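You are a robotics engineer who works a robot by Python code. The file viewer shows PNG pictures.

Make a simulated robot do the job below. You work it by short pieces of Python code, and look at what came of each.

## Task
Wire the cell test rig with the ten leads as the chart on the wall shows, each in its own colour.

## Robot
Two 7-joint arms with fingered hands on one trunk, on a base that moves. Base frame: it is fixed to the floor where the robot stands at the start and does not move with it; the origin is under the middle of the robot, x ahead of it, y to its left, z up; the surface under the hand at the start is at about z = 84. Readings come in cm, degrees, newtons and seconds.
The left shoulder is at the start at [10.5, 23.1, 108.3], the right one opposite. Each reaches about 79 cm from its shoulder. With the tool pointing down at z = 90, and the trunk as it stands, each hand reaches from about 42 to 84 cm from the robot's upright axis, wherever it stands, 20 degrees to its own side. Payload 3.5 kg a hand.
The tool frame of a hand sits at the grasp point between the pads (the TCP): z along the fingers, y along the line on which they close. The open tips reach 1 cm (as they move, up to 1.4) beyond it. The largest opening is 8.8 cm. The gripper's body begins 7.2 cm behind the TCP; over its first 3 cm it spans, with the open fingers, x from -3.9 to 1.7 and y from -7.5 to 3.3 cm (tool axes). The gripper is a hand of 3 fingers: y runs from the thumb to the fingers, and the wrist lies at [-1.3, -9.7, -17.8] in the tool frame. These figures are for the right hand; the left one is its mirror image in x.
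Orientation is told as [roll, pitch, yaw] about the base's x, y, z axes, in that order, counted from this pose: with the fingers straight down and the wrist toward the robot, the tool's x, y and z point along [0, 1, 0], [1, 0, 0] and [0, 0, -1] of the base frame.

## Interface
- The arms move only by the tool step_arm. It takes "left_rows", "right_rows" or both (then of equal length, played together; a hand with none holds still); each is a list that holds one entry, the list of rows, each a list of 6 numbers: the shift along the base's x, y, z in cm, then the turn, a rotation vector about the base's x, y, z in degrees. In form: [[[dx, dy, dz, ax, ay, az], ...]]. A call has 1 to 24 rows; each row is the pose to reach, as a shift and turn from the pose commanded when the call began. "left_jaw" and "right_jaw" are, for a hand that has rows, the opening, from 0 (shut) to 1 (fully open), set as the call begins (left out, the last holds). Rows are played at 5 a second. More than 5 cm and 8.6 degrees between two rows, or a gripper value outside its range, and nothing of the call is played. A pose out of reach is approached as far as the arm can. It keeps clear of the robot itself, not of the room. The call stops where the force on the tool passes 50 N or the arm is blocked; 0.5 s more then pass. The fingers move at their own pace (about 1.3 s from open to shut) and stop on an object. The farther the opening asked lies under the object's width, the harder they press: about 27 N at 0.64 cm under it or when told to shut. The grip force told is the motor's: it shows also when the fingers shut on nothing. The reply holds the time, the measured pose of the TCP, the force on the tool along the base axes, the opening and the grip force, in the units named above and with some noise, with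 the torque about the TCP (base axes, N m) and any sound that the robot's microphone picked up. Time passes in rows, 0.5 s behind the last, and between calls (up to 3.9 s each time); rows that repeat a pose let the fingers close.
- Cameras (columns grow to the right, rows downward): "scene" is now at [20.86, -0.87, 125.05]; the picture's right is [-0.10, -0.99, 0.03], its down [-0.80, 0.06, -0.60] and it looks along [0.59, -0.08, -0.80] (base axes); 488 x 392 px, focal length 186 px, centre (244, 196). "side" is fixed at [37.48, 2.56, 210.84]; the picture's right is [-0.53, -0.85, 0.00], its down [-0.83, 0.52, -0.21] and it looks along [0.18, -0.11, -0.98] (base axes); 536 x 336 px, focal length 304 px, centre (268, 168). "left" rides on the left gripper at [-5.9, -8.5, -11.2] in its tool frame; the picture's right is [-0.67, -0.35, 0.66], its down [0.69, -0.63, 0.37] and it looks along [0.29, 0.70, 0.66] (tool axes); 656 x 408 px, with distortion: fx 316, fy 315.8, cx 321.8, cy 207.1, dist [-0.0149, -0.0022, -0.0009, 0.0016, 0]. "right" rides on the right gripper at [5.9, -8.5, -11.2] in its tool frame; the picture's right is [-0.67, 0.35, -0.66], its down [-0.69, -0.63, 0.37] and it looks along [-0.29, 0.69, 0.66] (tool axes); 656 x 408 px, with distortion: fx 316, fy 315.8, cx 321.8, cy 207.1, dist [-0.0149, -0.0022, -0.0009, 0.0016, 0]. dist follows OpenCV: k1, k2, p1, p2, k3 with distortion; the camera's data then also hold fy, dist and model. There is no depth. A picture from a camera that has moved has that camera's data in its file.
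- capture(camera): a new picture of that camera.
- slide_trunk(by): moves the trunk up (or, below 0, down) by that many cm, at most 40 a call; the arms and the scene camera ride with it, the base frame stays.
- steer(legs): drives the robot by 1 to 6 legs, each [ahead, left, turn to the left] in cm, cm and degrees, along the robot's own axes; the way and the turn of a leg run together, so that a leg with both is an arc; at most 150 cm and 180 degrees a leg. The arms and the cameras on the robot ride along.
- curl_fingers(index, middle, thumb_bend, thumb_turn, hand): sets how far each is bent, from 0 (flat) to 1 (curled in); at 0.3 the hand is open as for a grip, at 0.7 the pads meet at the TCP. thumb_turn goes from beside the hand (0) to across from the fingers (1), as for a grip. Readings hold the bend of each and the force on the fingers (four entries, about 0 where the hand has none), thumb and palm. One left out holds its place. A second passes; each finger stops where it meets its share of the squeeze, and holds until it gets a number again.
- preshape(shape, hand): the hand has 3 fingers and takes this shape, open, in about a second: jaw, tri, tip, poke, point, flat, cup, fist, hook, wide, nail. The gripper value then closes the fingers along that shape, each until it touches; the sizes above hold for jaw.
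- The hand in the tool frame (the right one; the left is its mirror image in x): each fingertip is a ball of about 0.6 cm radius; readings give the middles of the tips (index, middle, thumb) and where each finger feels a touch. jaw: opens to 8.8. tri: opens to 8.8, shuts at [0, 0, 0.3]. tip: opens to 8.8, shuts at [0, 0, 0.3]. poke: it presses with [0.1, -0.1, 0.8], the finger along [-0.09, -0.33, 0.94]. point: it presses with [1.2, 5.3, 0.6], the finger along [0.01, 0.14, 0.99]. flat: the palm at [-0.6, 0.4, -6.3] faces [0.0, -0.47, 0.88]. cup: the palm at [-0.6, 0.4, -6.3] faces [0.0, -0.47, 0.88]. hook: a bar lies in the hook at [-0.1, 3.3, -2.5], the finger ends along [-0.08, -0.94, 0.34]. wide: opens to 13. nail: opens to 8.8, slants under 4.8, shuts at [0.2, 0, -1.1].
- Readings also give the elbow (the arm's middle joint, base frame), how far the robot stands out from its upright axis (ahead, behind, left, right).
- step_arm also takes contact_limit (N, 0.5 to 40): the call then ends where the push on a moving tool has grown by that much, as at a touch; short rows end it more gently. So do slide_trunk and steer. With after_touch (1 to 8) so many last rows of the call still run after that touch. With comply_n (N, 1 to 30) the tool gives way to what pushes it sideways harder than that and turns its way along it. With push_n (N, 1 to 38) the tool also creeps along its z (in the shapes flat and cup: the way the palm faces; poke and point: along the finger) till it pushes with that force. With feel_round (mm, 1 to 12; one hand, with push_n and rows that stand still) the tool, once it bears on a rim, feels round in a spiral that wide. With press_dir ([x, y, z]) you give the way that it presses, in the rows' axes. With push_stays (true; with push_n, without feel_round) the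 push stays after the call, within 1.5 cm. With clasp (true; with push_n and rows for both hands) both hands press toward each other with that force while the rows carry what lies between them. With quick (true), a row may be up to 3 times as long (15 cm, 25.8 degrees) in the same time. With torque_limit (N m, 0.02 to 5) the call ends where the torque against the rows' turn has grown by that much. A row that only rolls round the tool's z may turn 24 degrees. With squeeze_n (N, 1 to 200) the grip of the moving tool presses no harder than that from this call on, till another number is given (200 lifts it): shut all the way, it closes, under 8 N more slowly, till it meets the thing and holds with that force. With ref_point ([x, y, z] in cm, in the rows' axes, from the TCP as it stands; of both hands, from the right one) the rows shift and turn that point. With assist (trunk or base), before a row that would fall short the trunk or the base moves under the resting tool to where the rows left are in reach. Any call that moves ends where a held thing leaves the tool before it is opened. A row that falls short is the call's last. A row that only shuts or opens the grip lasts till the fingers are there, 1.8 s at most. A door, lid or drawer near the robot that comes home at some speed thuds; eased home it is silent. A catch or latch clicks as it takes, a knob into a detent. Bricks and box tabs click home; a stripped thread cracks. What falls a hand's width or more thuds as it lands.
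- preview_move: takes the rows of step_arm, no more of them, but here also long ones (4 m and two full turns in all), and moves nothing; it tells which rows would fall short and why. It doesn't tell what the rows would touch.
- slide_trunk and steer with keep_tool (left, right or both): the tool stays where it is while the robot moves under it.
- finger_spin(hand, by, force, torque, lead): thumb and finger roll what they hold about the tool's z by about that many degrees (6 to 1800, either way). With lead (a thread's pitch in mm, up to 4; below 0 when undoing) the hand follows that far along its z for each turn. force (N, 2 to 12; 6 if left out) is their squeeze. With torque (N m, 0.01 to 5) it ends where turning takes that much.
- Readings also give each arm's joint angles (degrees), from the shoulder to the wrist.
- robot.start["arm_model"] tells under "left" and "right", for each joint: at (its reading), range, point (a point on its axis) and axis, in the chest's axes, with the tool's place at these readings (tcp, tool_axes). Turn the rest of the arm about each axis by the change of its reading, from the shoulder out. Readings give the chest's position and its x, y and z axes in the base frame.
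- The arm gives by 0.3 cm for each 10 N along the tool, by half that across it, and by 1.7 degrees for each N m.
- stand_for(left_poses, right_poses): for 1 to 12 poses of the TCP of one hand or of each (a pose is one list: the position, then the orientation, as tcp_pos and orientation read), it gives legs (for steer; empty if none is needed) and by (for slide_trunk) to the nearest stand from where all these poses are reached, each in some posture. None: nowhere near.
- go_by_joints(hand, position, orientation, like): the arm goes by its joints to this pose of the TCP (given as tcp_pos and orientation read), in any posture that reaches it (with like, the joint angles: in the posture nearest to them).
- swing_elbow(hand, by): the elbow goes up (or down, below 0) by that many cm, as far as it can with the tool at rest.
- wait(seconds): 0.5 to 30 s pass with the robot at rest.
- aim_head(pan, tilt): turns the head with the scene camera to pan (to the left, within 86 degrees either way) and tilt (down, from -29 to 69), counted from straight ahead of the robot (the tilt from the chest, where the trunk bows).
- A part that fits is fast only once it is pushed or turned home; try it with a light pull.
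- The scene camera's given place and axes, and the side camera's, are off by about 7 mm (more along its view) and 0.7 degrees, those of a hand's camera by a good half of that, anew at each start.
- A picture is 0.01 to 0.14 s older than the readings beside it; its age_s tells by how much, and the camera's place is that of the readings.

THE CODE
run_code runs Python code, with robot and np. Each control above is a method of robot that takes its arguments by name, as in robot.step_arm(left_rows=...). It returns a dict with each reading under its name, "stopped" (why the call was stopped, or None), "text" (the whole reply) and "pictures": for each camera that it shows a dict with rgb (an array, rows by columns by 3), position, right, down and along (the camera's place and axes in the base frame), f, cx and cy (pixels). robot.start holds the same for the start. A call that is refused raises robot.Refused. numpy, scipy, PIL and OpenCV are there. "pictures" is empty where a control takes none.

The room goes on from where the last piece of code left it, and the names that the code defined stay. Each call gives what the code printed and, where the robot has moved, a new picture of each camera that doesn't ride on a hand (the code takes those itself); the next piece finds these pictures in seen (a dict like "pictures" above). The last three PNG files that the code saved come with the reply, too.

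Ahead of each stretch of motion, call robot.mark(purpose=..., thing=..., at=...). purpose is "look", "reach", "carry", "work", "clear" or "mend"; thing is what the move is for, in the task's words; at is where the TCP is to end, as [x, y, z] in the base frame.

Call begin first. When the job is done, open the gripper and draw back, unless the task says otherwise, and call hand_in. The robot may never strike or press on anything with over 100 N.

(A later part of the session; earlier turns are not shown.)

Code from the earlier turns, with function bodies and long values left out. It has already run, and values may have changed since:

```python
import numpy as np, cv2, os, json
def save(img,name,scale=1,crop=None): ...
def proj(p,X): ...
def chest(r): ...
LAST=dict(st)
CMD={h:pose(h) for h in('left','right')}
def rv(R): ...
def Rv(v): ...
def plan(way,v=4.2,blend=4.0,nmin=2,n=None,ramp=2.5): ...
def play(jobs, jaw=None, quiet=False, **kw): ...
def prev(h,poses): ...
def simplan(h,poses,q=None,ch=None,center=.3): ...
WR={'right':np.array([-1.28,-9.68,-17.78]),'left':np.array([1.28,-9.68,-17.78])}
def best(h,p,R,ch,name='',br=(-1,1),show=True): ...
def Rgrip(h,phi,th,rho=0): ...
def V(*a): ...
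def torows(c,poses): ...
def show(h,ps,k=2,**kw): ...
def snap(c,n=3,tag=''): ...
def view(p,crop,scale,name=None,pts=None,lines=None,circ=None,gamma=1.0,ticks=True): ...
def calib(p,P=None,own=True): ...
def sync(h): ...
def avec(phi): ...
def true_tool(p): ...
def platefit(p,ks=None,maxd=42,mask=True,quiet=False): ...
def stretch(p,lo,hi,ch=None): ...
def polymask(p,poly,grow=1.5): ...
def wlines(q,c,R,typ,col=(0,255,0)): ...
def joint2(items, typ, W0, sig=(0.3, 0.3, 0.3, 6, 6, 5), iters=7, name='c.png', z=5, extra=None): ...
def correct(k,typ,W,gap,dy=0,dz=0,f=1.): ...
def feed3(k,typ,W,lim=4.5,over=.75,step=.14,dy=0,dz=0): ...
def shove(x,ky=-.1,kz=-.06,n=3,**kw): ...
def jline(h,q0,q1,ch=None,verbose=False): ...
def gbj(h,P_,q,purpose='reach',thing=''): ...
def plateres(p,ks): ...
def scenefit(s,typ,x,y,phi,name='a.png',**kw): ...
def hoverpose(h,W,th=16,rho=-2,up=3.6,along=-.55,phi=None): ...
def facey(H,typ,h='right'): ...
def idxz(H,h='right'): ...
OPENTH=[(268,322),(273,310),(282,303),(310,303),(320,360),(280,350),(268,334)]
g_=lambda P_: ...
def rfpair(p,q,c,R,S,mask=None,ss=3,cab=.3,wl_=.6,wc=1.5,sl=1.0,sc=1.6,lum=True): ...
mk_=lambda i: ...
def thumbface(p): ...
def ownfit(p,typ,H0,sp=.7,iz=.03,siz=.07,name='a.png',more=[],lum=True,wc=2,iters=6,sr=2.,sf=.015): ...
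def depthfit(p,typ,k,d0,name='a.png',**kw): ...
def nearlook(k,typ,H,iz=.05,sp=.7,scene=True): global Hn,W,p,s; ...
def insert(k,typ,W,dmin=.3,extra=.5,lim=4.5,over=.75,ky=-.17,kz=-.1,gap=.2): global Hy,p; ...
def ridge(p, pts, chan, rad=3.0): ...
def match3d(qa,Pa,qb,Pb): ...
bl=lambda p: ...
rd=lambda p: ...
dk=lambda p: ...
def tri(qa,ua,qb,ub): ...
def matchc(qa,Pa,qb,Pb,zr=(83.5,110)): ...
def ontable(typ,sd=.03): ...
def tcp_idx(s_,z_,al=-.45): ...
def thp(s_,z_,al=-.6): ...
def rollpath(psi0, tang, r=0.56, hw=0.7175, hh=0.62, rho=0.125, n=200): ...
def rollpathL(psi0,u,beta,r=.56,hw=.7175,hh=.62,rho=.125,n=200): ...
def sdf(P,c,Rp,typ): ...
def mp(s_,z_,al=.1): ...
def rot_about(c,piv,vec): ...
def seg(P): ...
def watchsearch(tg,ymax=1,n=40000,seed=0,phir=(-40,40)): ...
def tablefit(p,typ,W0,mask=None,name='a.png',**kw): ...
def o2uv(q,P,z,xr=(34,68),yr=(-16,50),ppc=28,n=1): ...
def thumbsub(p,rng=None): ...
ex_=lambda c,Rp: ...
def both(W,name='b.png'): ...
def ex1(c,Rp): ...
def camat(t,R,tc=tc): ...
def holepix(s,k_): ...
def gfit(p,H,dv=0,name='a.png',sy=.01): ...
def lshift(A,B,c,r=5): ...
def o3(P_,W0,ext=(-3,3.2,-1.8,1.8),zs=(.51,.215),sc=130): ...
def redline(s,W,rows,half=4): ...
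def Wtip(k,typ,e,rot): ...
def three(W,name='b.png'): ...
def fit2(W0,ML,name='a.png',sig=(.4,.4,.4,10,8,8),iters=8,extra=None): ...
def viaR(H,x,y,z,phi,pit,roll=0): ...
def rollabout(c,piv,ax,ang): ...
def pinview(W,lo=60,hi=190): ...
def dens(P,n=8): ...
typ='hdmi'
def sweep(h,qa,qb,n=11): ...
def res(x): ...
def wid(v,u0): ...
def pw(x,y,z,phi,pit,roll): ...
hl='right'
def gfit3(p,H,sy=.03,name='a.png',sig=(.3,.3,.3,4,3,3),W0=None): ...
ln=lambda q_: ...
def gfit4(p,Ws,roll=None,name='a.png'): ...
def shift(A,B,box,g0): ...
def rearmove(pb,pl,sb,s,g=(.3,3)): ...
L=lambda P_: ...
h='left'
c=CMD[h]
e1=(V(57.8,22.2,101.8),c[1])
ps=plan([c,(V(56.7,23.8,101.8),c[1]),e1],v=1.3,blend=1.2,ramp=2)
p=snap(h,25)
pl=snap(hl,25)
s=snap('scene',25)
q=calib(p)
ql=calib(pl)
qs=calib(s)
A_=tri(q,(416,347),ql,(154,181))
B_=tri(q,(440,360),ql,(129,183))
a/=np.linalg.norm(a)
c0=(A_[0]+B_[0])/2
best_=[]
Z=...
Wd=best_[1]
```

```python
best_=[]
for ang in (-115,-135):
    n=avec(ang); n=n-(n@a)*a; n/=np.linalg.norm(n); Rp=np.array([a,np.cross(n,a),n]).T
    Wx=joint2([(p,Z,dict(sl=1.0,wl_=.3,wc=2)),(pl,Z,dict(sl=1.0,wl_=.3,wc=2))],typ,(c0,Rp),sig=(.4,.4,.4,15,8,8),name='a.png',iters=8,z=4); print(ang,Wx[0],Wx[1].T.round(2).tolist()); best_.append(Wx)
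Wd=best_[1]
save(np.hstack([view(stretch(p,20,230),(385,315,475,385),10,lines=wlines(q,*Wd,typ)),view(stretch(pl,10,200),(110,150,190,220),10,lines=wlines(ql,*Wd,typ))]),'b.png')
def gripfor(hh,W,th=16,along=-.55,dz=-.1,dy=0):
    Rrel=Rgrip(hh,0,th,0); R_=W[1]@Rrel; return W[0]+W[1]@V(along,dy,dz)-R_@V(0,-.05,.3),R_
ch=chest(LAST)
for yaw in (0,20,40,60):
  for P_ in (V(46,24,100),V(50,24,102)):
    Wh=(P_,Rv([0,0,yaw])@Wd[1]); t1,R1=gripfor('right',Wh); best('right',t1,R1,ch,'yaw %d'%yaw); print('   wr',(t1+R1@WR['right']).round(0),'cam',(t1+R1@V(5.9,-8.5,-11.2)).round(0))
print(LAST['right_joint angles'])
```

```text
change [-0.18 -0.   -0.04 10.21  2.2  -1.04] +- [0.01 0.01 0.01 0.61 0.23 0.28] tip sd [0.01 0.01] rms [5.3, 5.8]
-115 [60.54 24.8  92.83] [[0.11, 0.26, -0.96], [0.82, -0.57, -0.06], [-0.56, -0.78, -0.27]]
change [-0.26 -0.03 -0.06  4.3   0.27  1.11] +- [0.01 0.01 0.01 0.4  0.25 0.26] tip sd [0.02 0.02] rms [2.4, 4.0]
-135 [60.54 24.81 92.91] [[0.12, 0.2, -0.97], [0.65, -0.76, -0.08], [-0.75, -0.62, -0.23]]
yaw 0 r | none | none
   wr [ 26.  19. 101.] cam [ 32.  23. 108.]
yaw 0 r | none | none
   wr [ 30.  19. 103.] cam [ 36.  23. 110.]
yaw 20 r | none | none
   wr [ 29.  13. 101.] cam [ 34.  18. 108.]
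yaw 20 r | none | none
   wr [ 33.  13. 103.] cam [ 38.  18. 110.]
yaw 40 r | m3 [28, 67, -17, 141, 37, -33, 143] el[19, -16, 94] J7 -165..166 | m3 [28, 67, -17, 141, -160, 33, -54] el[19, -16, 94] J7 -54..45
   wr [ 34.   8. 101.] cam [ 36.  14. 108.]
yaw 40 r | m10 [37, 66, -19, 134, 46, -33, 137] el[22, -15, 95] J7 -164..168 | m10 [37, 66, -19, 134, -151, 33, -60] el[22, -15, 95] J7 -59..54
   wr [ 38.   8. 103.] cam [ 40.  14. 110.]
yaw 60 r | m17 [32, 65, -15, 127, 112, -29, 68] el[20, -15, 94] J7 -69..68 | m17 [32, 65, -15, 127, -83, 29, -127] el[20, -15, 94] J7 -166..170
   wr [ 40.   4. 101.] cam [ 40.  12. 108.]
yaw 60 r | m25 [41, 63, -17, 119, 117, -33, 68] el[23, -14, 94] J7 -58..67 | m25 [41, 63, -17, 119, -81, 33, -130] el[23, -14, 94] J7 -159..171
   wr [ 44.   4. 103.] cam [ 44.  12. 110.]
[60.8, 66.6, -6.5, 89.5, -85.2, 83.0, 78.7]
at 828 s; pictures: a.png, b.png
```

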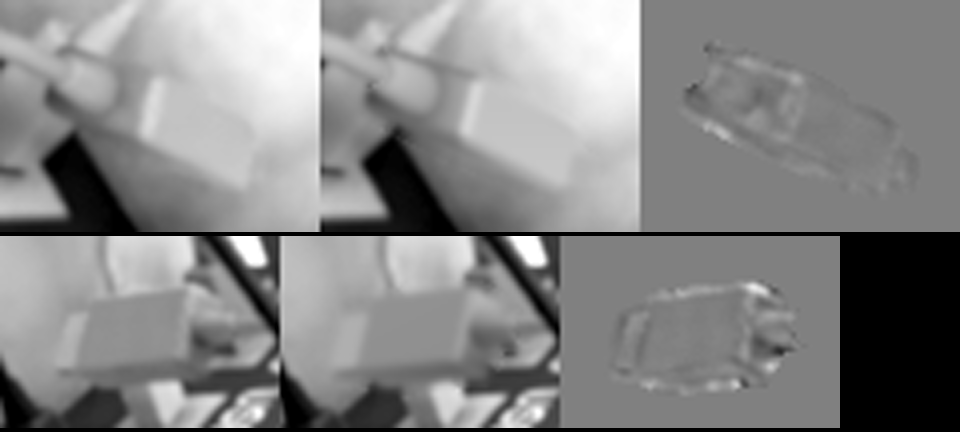

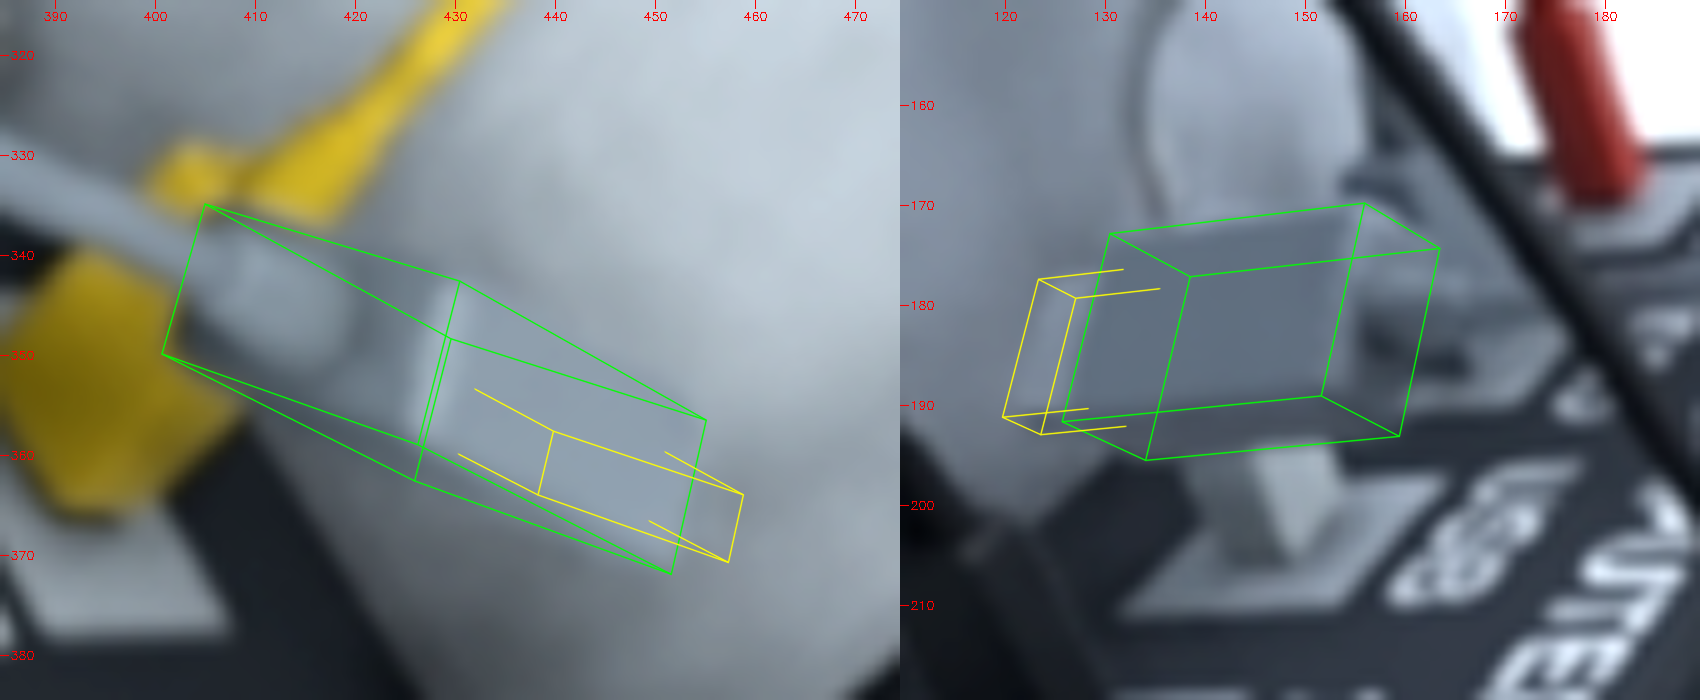

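```python
sync('left'); sync('right'); tl,Rl=CMD['left']
Hd=(Rl.T@(Wd[0]-tl),Rl.T@Wd[1]@Rv([180,0,0]))
ringL=(V(42,24,109.5),Rgrip('left',-118,6,-2))
psL=plan([CMD['left'],(V(57,23,109.5),Rgrip('left',-6,6,-2)),(V(48,24,110),Rgrip('left',-55,6,-2)),ringL],v=3.6,blend=4)
show('left',psL,3)
Wh=(ringL[0]+ringL[1]@Hd[0],ringL[1]@Hd[1]); print(Wh[0],Wh[1].T.round(2))
for yaw in (-20,0,20):
    Wy=(Wh[0],Rv([0,0,yaw])@Wh[1]); t1,R1=gripfor('right',Wy); best('right',t1,R1,ch,'yaw %d'%yaw); print('   wr',(t1+R1@WR['right']).round(0),'cam',(t1+R1@V(5.9,-8.5,-11.2)).round(0))
t1,R1=gripfor('right',Wh); preR=(t1-R1[:,2]*7,R1)
psR=plan([CMD['right'],(V(52,5,104),Rv(rv(R1@CMD['right'][1].T)*.5)@CMD['right'][1]),preR],blend=4)
print(np.linalg.norm(rv(R1@CMD['right'][1].T))); show('right',psR,2); prev('right',psR)
```

```text
[ 57.1  22.9 108.3] [122.  25. -71.  50. -81.  85. 110.] 0.0 el [ 39.  54. 118.] wr [ 58.  33. 126.]
[ 53.4  23.4 109.7] [124.  24. -72.  47. -75.  98.  88.] 0.0 el [ 39.  53. 119.] wr [ 57.  33. 127.]
[ 49.7  23.8 109.9] [126.  22. -75.  46. -72. 112.  65.] 0.0 el [ 38.  52. 119.] wr [ 57.  31. 127.]
[ 47.   24.  109.9] [130.  17. -82.  40. -72. 129.  37.] 0.0 el [ 37.  49. 120.] wr [ 56.  29. 127.]
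[ 45.1  24.  109.8] [136.   9. -98.  30. -81. 157.  -6.] 0.0 el [ 35.  45. 121.] wr [ 55.  25. 127.]
[ 43.1  24.  109.6] [ 169.  -18. -141.   25. -126.  163. -159.] 48.3 el [ 20.  32. 123.] wr [ 53.  22. 127.]
[ 42.   24.  109.5] [ 169.  -18. -141.   25. -122.  163. -159.] 43.8 el [ 20.  32. 123.] wr [ 51.  20. 127.]
21 rows; max step 3.51 6.86 6.86
[ 43.21  20.27 100.47] [[ 0.13 -0.2  -0.97]
 [ 0.96  0.28  0.08]
 [ 0.26 -0.94  0.23]]
yaw -20 r | none | none
   wr [ 32.   5. 108.] cam [ 34.  14. 111.]
yaw 0 r | m14 [31, 70, -1, 130, 116, -53, 65] el[19, -17, 97] J7 -40..69 | m14 [31, 70, -1, 130, -92, 53, -143] el[19, -17, 97] J7 -169..169
   wr [ 38.   2. 108.] cam [ 36.  11. 111.]
yaw 20 r | m24 [41, 58, -3, 116, 140, -79, 52] el[24, -13, 93] J7 -33..51 | m26 [122, 92, -117, 118, -5, 46, 136] el[23, -15, 118] J7 120..170
   wr [ 45.   1. 108.] cam [ 40.   9. 111.]
109.93949265469685
[ 59.    9.2 108.3] [ 61.  69. -11.  89. -80.  79.  79.] 0.0 el [ 28. -14. 102.] wr [ 51.  -7. 118.]
[ 57.4   8.3 107.3] [ 58.  76. -14.  91. -70.  74.  88.] 0.0 el [ 25. -15. 104.] wr [ 50.  -8. 117.]
[ 55.4   7.1 106.1] [ 54.  83. -17.  93. -60.  69.  98.] 0.0 el [ 23. -17. 106.] wr [ 49. -10. 116.]
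[ 53.5   5.9 104.9] [ 50.  90. -22.  95. -47.  64. 106.] 0.0 el [ 20. -18. 108.] wr [ 47. -11. 114.]
[ 51.5   5.6 104. ] [ 50.  98. -30.  99. -34.  59. 112.] 0.0 el [ 18. -18. 111.] wr [ 46. -12. 113.]
[ 49.5   8.2 104.2] [ 58. 103. -42. 106. -25.  51. 125.] 0.0 el [ 17. -18. 113.] wr [ 44. -10. 112.]
[ 47.5  10.8 104.3] [ 67. 107. -53. 114. -19.  44. 140.] 0.0 el [ 16. -18. 115.] wr [ 42.  -7. 112.]
[ 45.5  13.3 104.5] [ 74. 109. -61. 121. -17.  37. 156.] 0.0 el [ 15. -18. 116.] wr [ 40.  -5. 111.]
[ 44.7  14.3 104.5] [ 76. 109. -63. 124. -17.  35. 163.] 0.0 el [ 15. -18. 116.] wr [ 39.  -4. 111.]
17 rows; max step 1.64 7.61 7.61
every row is in reach
right fingertips at the last pose, as now bent (base frame): [[46.0, 15.2, 105.0], [46.3, 14.6, 103.7], [43.1, 14.2, 104.3]]
at 828 s; pictures: scene, side
```

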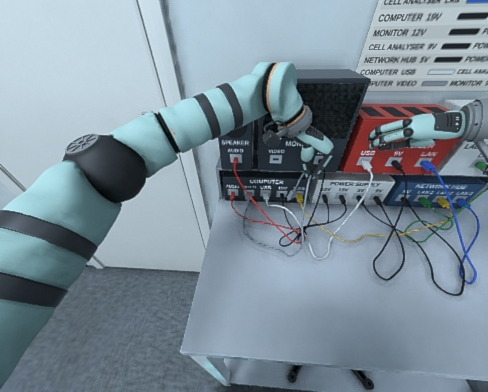

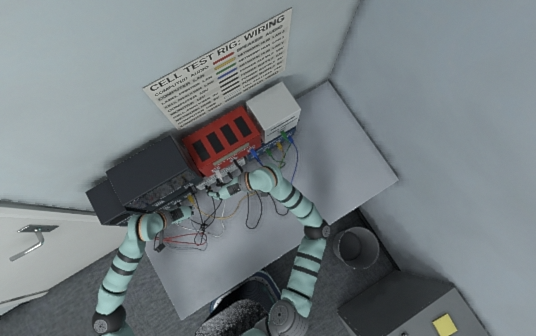

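```python
for P_,phi,th,rho in [((41,29,106),-98,6,15),((42,29,106),-98,12,20),((43,30,106),-95,6,10)]:
    ringL=(V(*P_),Rgrip('left',phi,th,rho))
    psL=plan([CMD['left'],(V(57,23.5,108.5),Rgrip('left',-6,6,-2)),(V(47,27,108.5),Rgrip('left',-55,6,rho/2)),ringL],v=3.6,blend=4)
    sm=simplan('left',psL); print(P_,phi,sm[-1][0].round(),max(x[1] for x in sm),'wr',(ringL[0]+ringL[1]@WR['left']).round(),'cam',(ringL[0]+ringL[1]@V(-5.9,-8.5,-11.2)).round())
    Ry=Rv([0,0,phi+4]); Wh=(ringL[0]+Ry@(Wd[0]-tl),Ry@Wd[1]@Rv([180,0,0])); print('  plug',Wh[0].round(1),Wh[1][:,2].round(2))
    t1,R1=gripfor('right',Wh); preR=(t1-R1[:,2]*6,R1)
    psR=plan([CMD['right'],(V(53,6,104),Rv(rv(R1@CMD['right'][1].T)*.4)@CMD['right'][1]),preR,(t1,R1)],blend=4)
    sm=simplan('right',psR); print('  right',sm[-1][0].round(),max(x[1] for x in sm),'el',sm[-1][2].round(),'wr',(t1+R1@WR['right']).round(),'cam',(t1+R1@V(5.9,-8.5,-11.2)).round(),'turn',np.linalg.norm(rv(R1@CMD['right'][1].T)).round(),np.linalg.norm(rv(R1@Rgrip('right',0,16,0).T)).round())
    prev('right',psR)
```

```text
(41, 29, 106) -98 [132.  32. -82.  81. -77. 117.  28.] 5.672811554806521e-09 wr [ 46.  29. 126.] cam [ 47.  35. 118.]
  plug [43.4 25.9 97. ] [ 0.57 -0.79  0.23]
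  right [ 111.   83. -108.  120.    3.   32.  134.] 3.738704886842712e-09 el [ 27. -13. 116.] wr [ 45.   7. 104.] cam [ 40.  15. 108.] turn 104.0 90.0
every row is in reach
right fingertips at the last pose, as now bent (base frame): [[44.4, 27.2, 98.1], [44.9, 26.7, 96.8], [42.0, 25.2, 97.4]]
(42, 29, 106) -98 [129.  36. -78.  85. -78. 110.  30.] 5.672811554806521e-09 wr [ 45.  31. 126.] cam [ 48.  36. 118.]
  plug [44.4 25.9 97. ] [ 0.57 -0.79  0.23]
  right [ 111.   82. -108.  117.    3.   34.  134.] 2.780200935454514e-09 el [ 28. -12. 116.] wr [ 46.   7. 104.] cam [ 41.  15. 108.] turn 104.0 90.0
every row is in reach
right fingertips at the last pose, as now bent (base frame): [[45.4, 27.2, 98.1], [45.9, 26.7, 96.8], [43.0, 25.2, 97.4]]
(43, 30, 106) -95 [131.  31. -86.  73. -76. 122.  22.] 5.672811554806521e-09 wr [ 49.  30. 125.] cam [ 50.  36. 118.]
  plug [45.6 27.  97. ] [ 0.61 -0.76  0.23]
  right [ 111.   77. -107.  112.    1.   38.  133.] 1.0916974932357641e-09 el [ 30. -11. 116.] wr [ 48.   8. 104.] cam [ 43.  16. 108.] turn 103.0 88.0
every row is in reach
right fingertips at the last pose, as now bent (base frame): [[46.4, 28.4, 98.1], [47.0, 27.9, 96.8], [44.2, 26.3, 97.4]]
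at 828 s; pictures: scene, side
```

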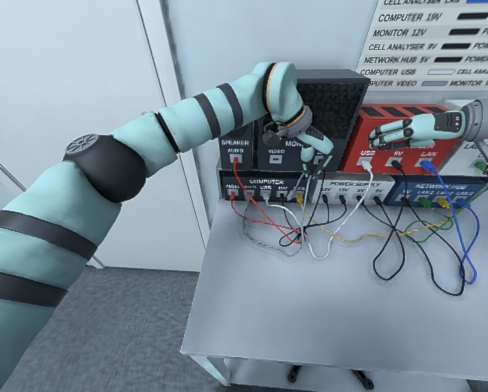

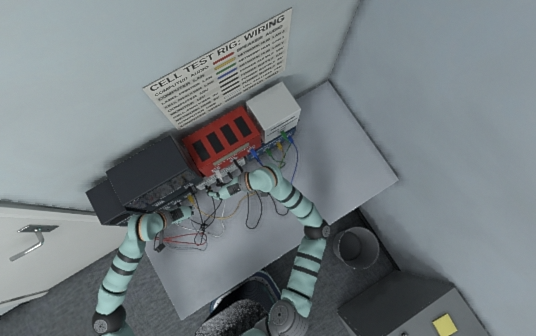

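```python
ringL=(V(41.5,29,106.5),Rgrip('left',-96,10,15))
psL=plan([CMD['left'],(V(57,23.2,108.7),Rgrip('left',-6,6,-2)),(V(47,26.5,108.7),Rgrip('left',-55,8,7)),ringL],v=3.2,blend=4,ramp=3)
Ry=Rv([0,0,-92]); Wh=(ringL[0]+Ry@(Wd[0]-tl),Ry@Wd[1]@Rv([180,0,0]))
t1,R1=gripfor('right',Wh); preR=(t1-R1[:,2]*8,R1)
psR=plan([CMD['right'],(V(54,7,105),Rv(rv(R1@CMD['right'][1].T)*.45)@CMD['right'][1]),preR],blend=4)
psR=[CMD['right']]*(len(psL)-len(psR))+psR if len(psL)>len(psR) else psR
print(len(psL),len(psR),preR[0],proj(camat(*preR),Wh[0]))
for i in range(0,len(psL),2):
    a=psL[i]; b=psR[i]
    A=np.array([a[0]+a[1]@v for v in (V(0,0,0),V(0,3,-6),V(-5.9,-8.5,-11.2),WR['left'])]+[a[0]+V(2.5,0,-9)]); B=np.array([b[0]+b[1]@v for v in (V(0,0,0),V(0,3,-6),V(5.9,-8.5,-11.2),WR['right'])])
    print(i,np.linalg.norm(A[:,None]-B[None],axis=2).min().round(1),end='; ')
r=robot.preview_move(left_rows=[torows(CMD['left'],psL[:24])],right_rows=[torows(CMD['right'],psR[:24])]); print(r['text'])
```

```text
21 21 [ 48.2   20.32 102.02] [[233.72 311.31]]
0 10.4; 2 10.7; 4 11.6; 6 13.5; 8 16.4; 10 19.7; 12 19.8; 14 17.1; 16 14.4; 18 11.7; 20 10.6; every row is in reach
left fingertips at the last pose, as now bent (base frame): [[41.4, 29.6, 106.0], [41.4, 28.1, 106.3], [42.1, 29.1, 106.3]]
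right fingertips at the last pose, as now bent (base frame): [[49.0, 21.7, 102.5], [49.6, 21.2, 101.2], [46.8, 19.6, 101.8]]
at 828 s; pictures: scene, side
```

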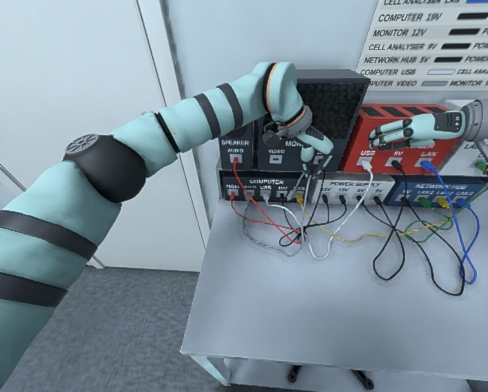

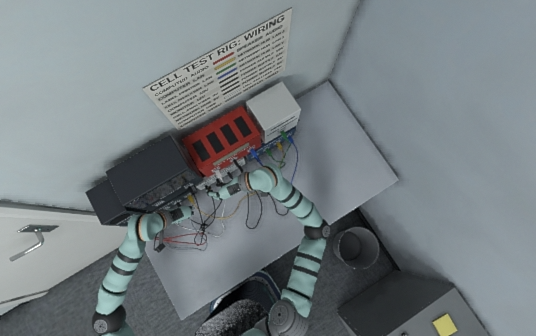

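```python
robot.mark(purpose='mend',thing='grey plug: carry it by its cord to the right hand',at=[41.5,29,106.5])
r=play({'left':psL,'right':psR},jaw={'right':.34})
h='right'; hl='left'
p=snap(h,15); pl=snap(hl,15); s=snap('scene',15)
save(p,'a.png',2); save(pl,'b.png',2); view(s,(180,90,400,330),5,'c.png')
```

```text
left tcp [41.43, 29.09, 106.4] [10.2, 14.9, 174.1] F [0.0, -0.7, -0.6] M [-0.02, 0.0, 0.0] w 0.0 g 10.2 ff [0.0, 0.0, 0.0, 0.0, 0.0, 0.1]
   q [124.5, 32.9, -71.3, 82.3, -84.5, 119.6, 31.6] elbow [38.24, 57.9, 120.46] tips [[-0.59, 0.14, 0.3], [0.87, -0.22, 0.3], [-0.26, -0.5, 0.3]]
right tcp [48.21, 20.46, 102.06] [61.0, -4.5, 38.6] F [0.0, 1.0, 0.2] M [0.0, 0.04, -0.02] w 2.81 g 0.1 ff [0.0, 0.0, 0.0, 0.0, 0.1, 0.1]
   q [59.1, 71.9, -30.1, 103.3, -60.4, 67.0, 172.8] elbow [26.79, -14.17, 102.44] tips [[0.54, 2.14, 0.32], [-1.0, 2.04, 0.3], [-0.03, -2.08, 0.35]]
   stopped: None | clock: 832.6 | left joints allow a turn about the tool's z of: [250.0, -100.0] | right joints allow a turn about the tool's z of: [0.0, -110.0]
at 833 s; pictures: scene, side, a.png, b.png, c.png
```

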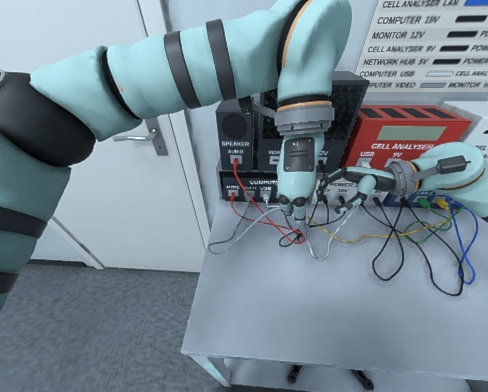

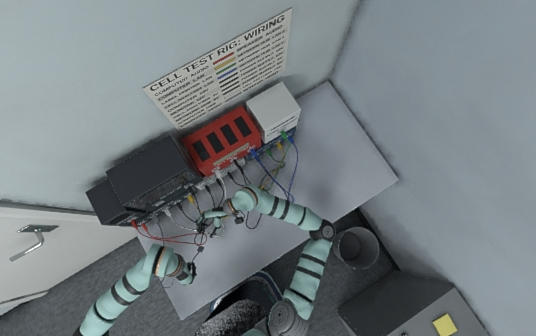

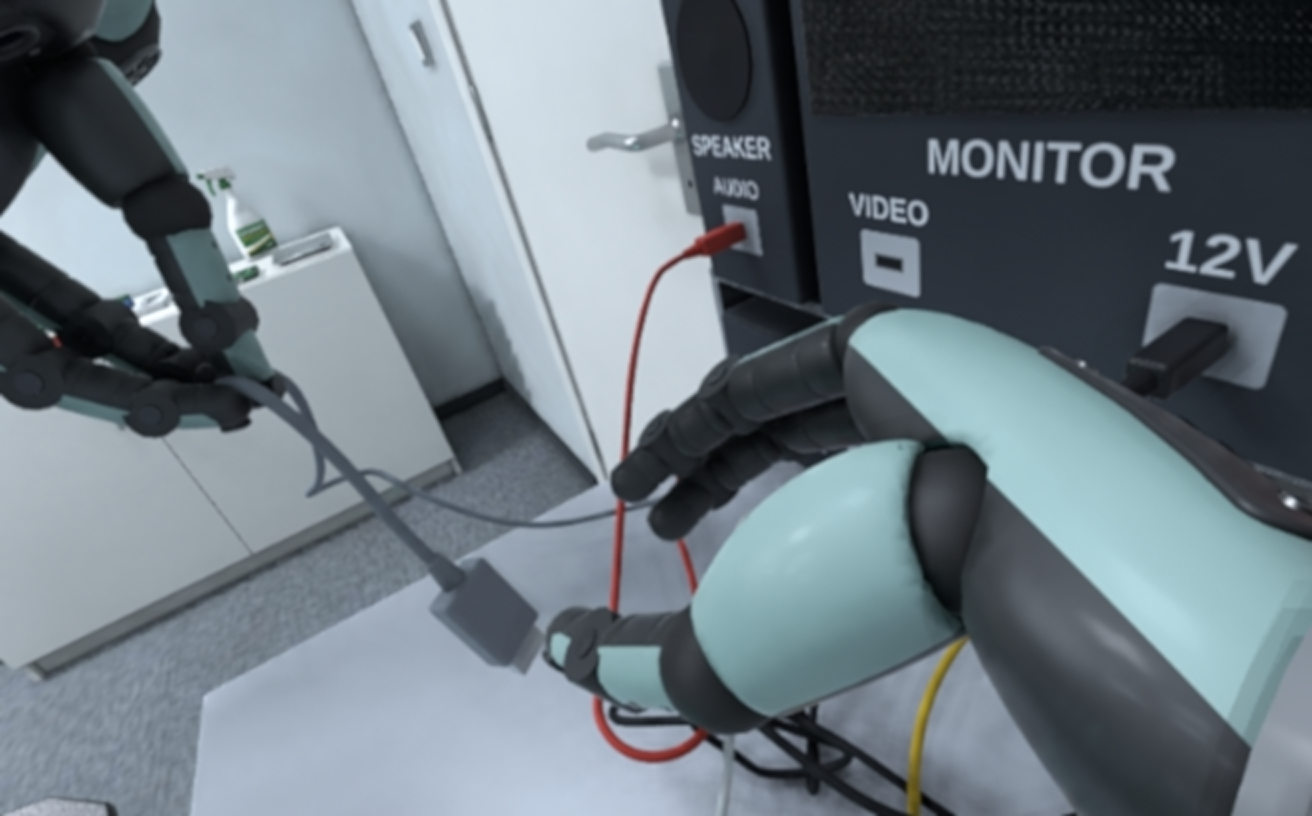

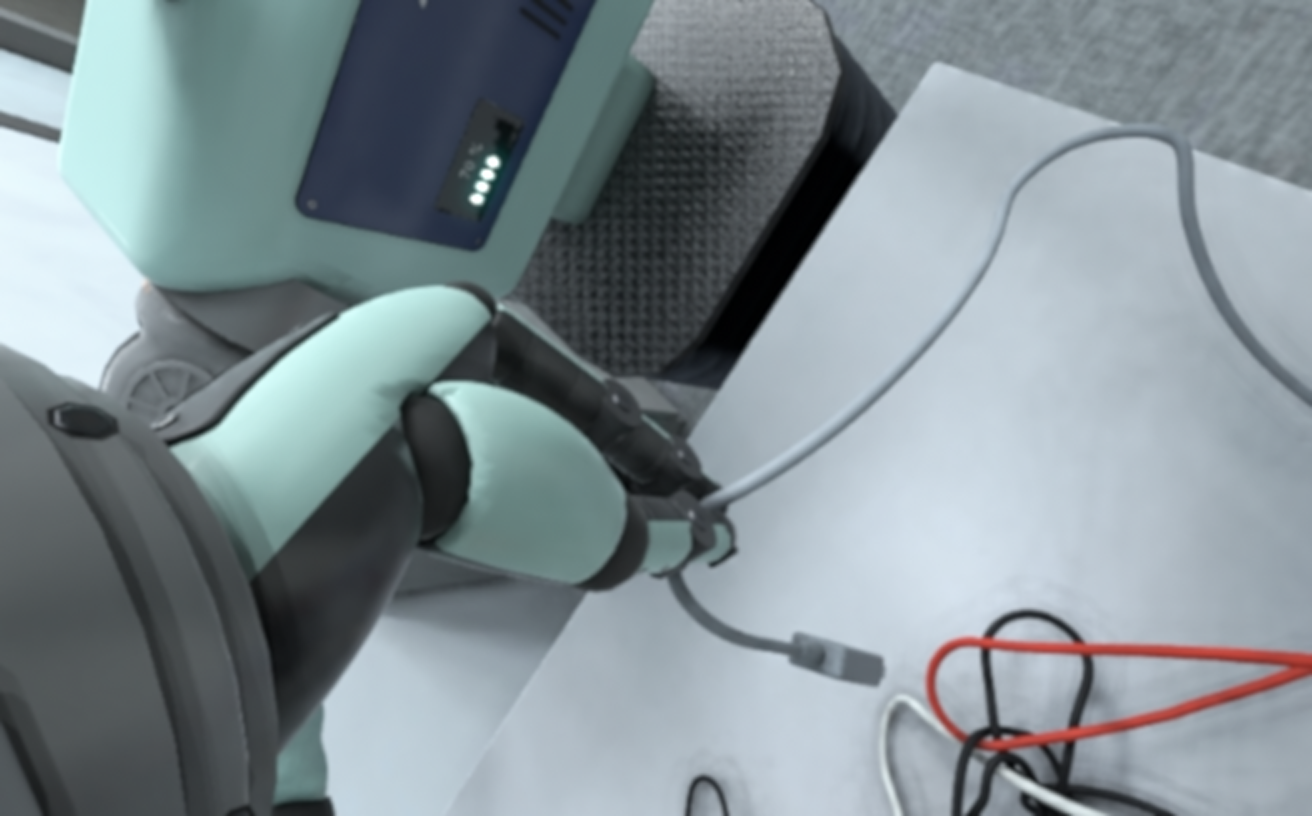

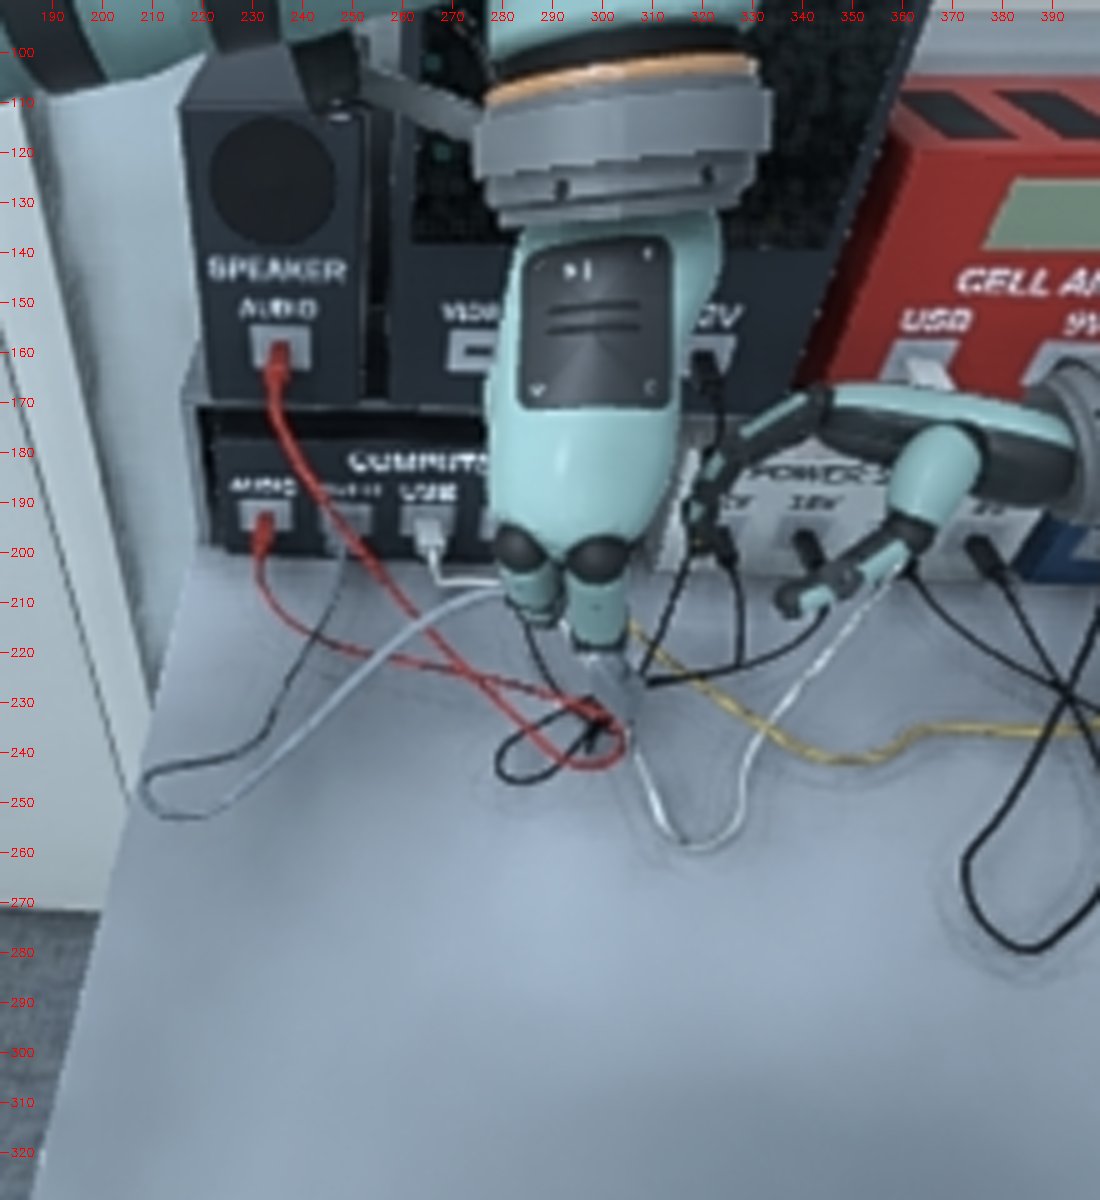

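```python
p=snap(h,30); pl=snap(hl,30); platefit(p,maxd=45); q=calib(p); ql=calib(pl)
A_=tri(q,(228,292),ql,(408,328)); B_=tri(q,(255,322),ql,(433,336)); print(A_,B_)
a=B_[0]-A_[0]; a/=np.linalg.norm(a); c0=(A_[0]+B_[0])/2; n=Wh[1][:,2]; n=n-(n@a)*a; n/=np.linalg.norm(n); Rp=np.array([a,np.cross(n,a),n]).T
mth=polymask(p,OPENTH,2)
W=joint2([(p,mth,dict(sl=1.0,wl_=.3,wc=2)),(pl,Z,dict(sl=1.0,wl_=.3,wc=2))],typ,(c0,Rp),sig=(.4,.4,.4,15,8,8),name='a.png',iters=10,z=4); print(W[0],W[1].T.round(2).tolist())
Wr=joint2([(p,mth,dict(sl=1.0,wl_=.3,wc=2))],typ,W,sig=(.4,.4,.4,15,8,8),name=None,iters=6); print(Wr[0],rv(Wr[1]@W[1].T))
save(np.hstack([view(stretch(p,20,200),(205,265,295,350),10,lines=wlines(q,*W,typ)),view(stretch(pl,30,220),(380,290,465,375),10,lines=wlines(ql,*W,typ))]),'b.png')
```

```text
true-reading [ 0.08 -0.02 -0.06] rot [-0.   -0.02 -0.09] {'spk': (19, 0.4), 'monV': (20, 0.32), 'mon12': (18, 0.21)}
(array([44.5, 25.6, 99.5]), np.float64(0.09)) (array([45.3, 25.1, 96.7]), np.float64(0.62))
change [-0.12 -0.05 -0.    3.82  0.52 -0.95] +- [0.   0.   0.   0.18 0.1  0.09] tip sd [0.   0.01] rms [4.6, 4.1]
[44.83 25.34 98.21] [[0.25, -0.17, -0.95], [0.81, 0.57, 0.11], [0.52, -0.8, 0.28]]
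change [ 0.02  0.02 -0.05  0.67 -0.39 -0.15] +- [0.01 0.   0.01 0.43 0.26 0.12] tip sd [0.01 0.01] rms [4.6]
[44.82 25.38 98.17] [-0.23 -0.22 -0.73]
at 833 s; pictures: a.png, b.png
```

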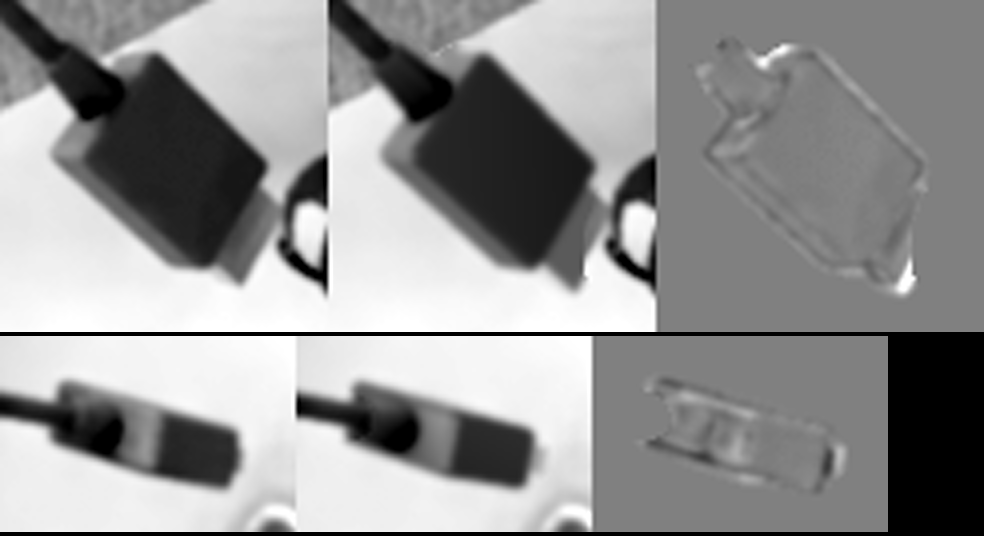

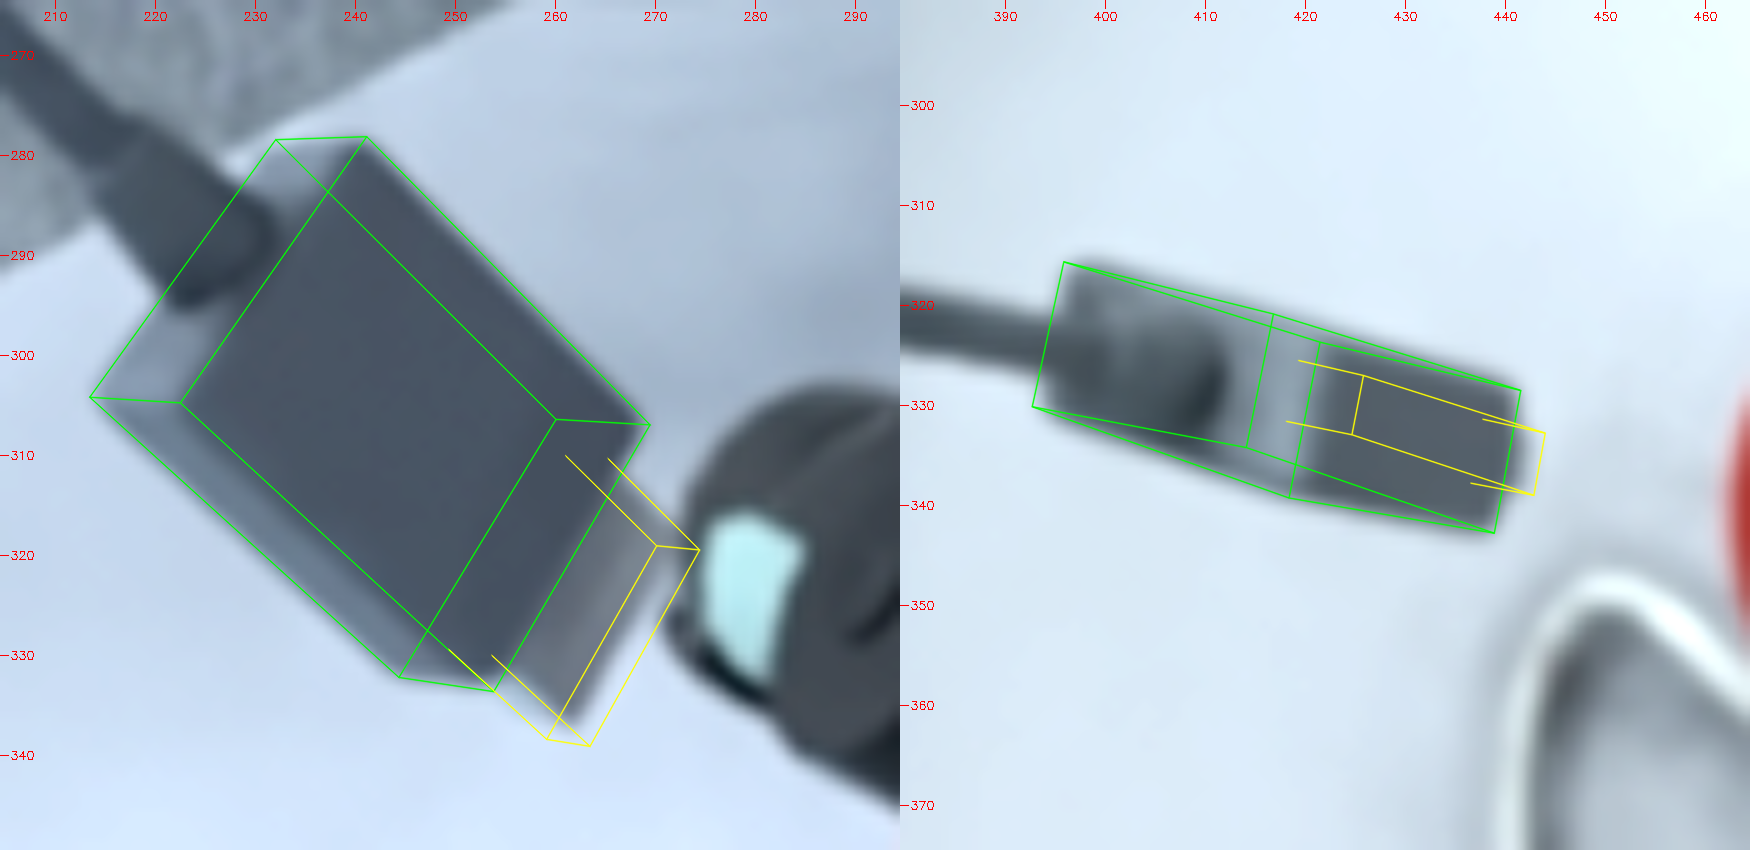

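```python
W=(V(44.82,25.37,98.18),W[1])
off=CMD[h][0]-true_tool(p)[0]; dR=CMD[h][1]@true_tool(p)[1].T; print(off,rv(dR))
t1,R1=gripfor('right',W,th=16,along=-.55,dz=-.08); t1=t1+off; R1=dR@R1
ps=plan([CMD[h],(t1-R1[:,2]*3.5,R1),(t1,R1)],v=1.8,blend=2,ramp=2.5)
show(h,ps,2); prev(h,ps)
robot.mark(purpose='reach',thing='hanging grey plug',at=[round(float(x),1) for x in t1])
r=play({h:ps})
p=snap(h,20); pl=snap(hl,20); platefit(p,maxd=45); q=calib(p); ql=calib(pl); t_,R_=true_tool(p); tp=np.array(LAST['right_fingertips']); T_=t_+tp@R_.T
print('tips in plug',((T_-W[0])@W[1]).round(2).tolist(),'hand in plug',rv(W[1].T@R_@Rgrip('right',0,16,0).T))
save(np.hstack([view(stretch(p,20,200),(255,215,365,325),8,lines=wlines(q,*W,typ),pts=proj(q,T_)),view(stretch(pl,30,220),(365,280,475,390),8,lines=wlines(ql,*W,typ),pts=proj(ql,T_))]),'b.png')
```

```text
[-0.09 -0.12  0.02] [-0.16  0.05 -0.13]
[ 48.   20.5 101.9] [ 81.  83. -64. 105. -34.  55. 158.] 0.0 el [ 26. -15. 110.] wr [ 50.   2. 109.]
[ 46.6  22.3 101. ] [ 109.   87. -100.  113.  -11.   41.  143.] 0.0 el [ 26. -14. 116.] wr [ 47.   3. 108.]
[45.2 24.4 99.5] [ 114.   85. -108.  118.   -2.   33.  138.] 0.0 el [ 26. -13. 117.] wr [ 45.   6. 107.]
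[44.7 25.2 98.9] [ 115.   84. -110.  119.    2.   30.  135.] 0.0 el [ 27. -13. 117.] wr [ 45.   6. 106.]
7 rows; max step 1.51 2.49 2.49
every row is in reach
right fingertips at the last pose, as now bent (base frame): [[46.1, 26.9, 99.5], [46.7, 26.3, 98.1], [42.9, 24.3, 98.5]]
right tcp [44.68, 25.33, 98.98] [57.4, -6.3, 35.1] F [-0.6, -0.5, 0.6] M [0.0, -0.02, 0.02] w 2.81 g 0.1 ff [0.0, 0.0, 0.1, 0.1, 0.0, 0.0]
   q [76.7, 83.8, -60.7, 120.1, -41.5, 35.1, 173.9] elbow [25.86, -15.26, 108.93] tips [[0.54, 2.14, 0.32], [-1.0, 2.04, 0.3], [-0.03, -2.08, 0.35]]
   stopped: None | clock: 834.8 | right joints allow a turn about the tool's z of: [0.0, -360.0]
true-reading [ 0.06  0.01 -0.1 ] rot [-0.03 -0.01 -0.02] {'spk': (18, 0.42), 'monV': (20, 0.4)}
tips in plug [[-1.11, 2.14, -0.28], [0.37, 2.03, 0.17], [-0.56, -2.08, -0.14]] hand in plug [-0.15 -0.01 -0.17]
at 835 s; pictures: scene, side, b.png
```

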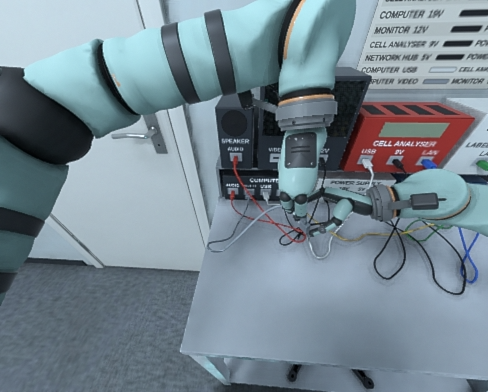

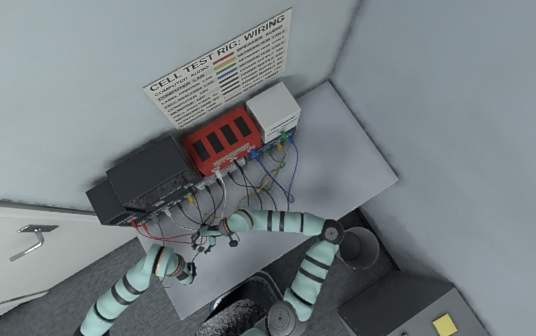

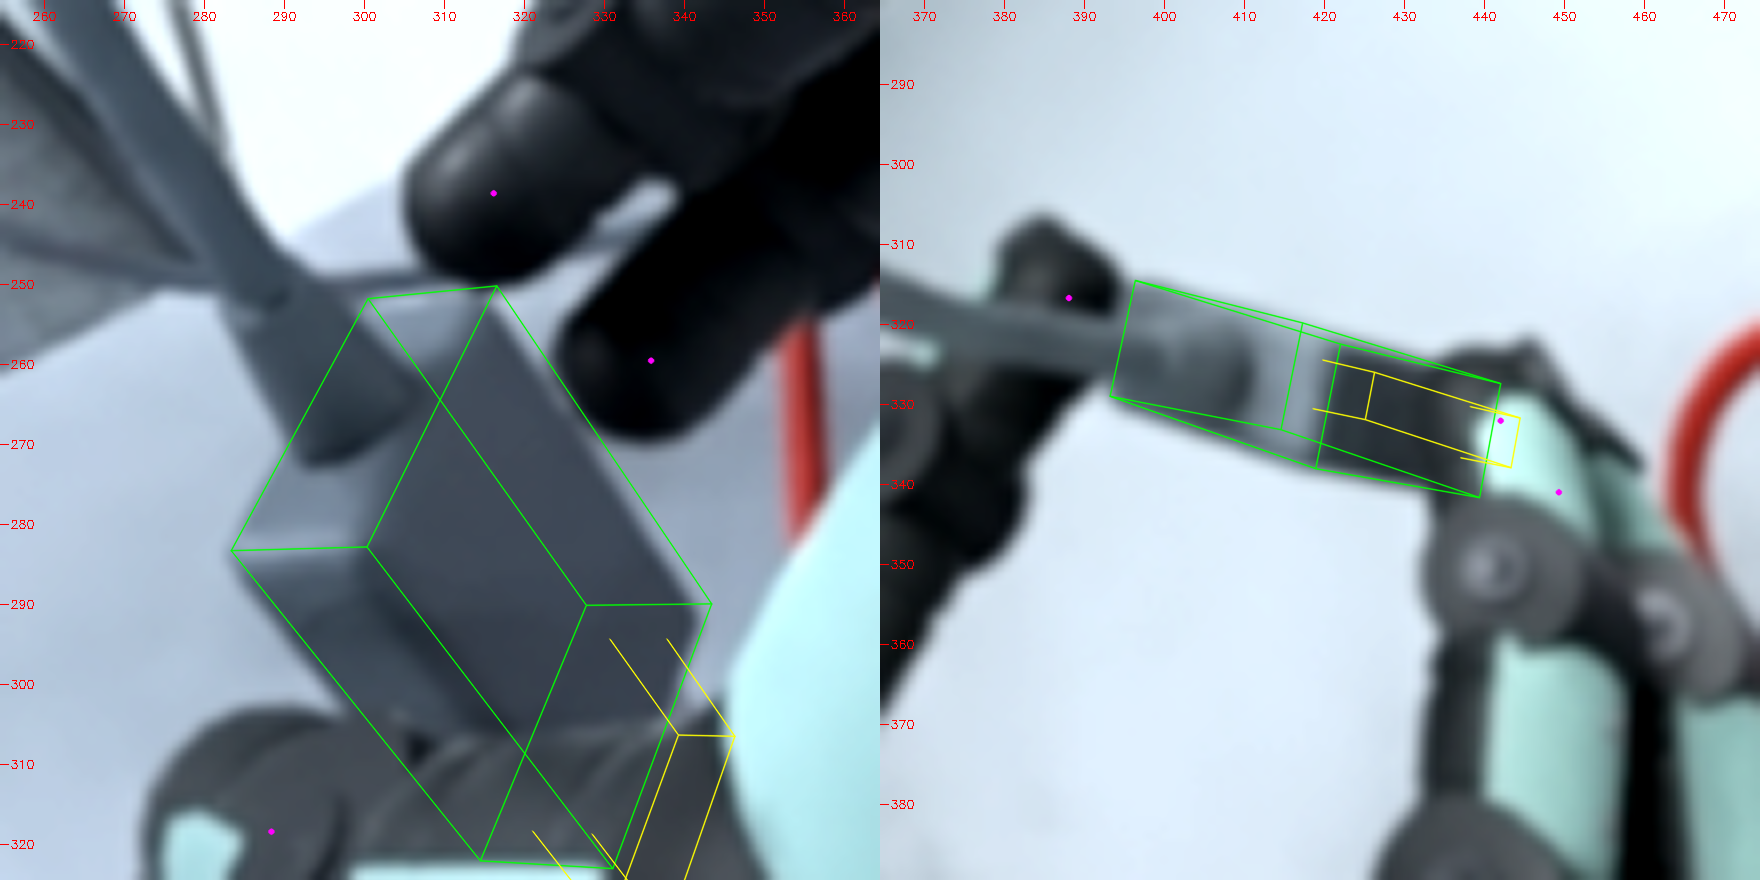

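```python
mth=polymask(p,OPENTH,2)
Wr=joint2([(p,mth,dict(sl=1.0,wl_=.3,wc=2))],typ,W,sig=(.3,.1,.3,5,5,5),name=None,iters=6); print('tips in plug',((T_-Wr[0])@Wr[1]).round(2).tolist(),rv(W[1].T@Wr[1]))
c=CMD[h]; c2=(c[0]+W[1]@V(.08,0,0),c[1])
r=play({h:[c2]*4},jaw={h:0},squeeze_n=16)
p=snap(h,25); pl=snap(hl,25); platefit(p,maxd=45,quiet=True); q=calib(p); ql=calib(pl); t_,R_=true_tool(p); tp=np.array(LAST['right_fingertips']); T_=t_+tp@R_.T
print(LAST['right_touch'],'tips in plug',((T_-Wr[0])@Wr[1]).round(2).tolist())
save(np.hstack([view(stretch(p,20,200),(255,215,365,325),8,lines=wlines(q,*Wr,typ),pts=proj(q,T_)),view(stretch(pl,30,220),(365,280,475,390),8,lines=wlines(ql,*W,typ),pts=proj(ql,T_))]),'b.png')
```

```text
change [-0.09 -0.09  0.03 -0.41 -0.2   0.02] +- [0.01 0.01 0.01 0.27 0.11 0.1 ] tip sd [0.01 0.01] rms [8.9]
tips in plug [[-1.02, 2.23, -0.29], [0.46, 2.12, 0.15], [-0.47, -2.0, -0.18]] [-0.41 -0.2   0.02]
right tcp [44.76, 25.25, 98.85] [57.4, -6.3, 35.0] F [0.7, -0.5, 0.5] M [0.01, 0.0, 0.03] w 1.46 g 15.7 ff [9.1, 5.9, 0.1, 0.0, 15.0, 0.1]
   q [76.6, 83.3, -61.7, 119.6, -40.8, 34.9, 172.7] elbow [25.87, -14.97, 109.27] tips [[0.48, 1.36, 0.37], [-0.97, 1.41, 0.28], [-0.08, -1.32, 0.14]]
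   stopped: None | clock: 836.2 | right joints allow a turn about the tool's z of: [0.0, -360.0]
[[0.45, 1.08, 0.3], [-0.91, 1.06, 0.27], [0.06, -0.87, 0.28]] tips in plug [[-0.87, 1.43, -0.29], [0.5, 1.48, 0.19], [-0.4, -1.25, 0.07]]
at 836 s; pictures: scene, side, b.png
```

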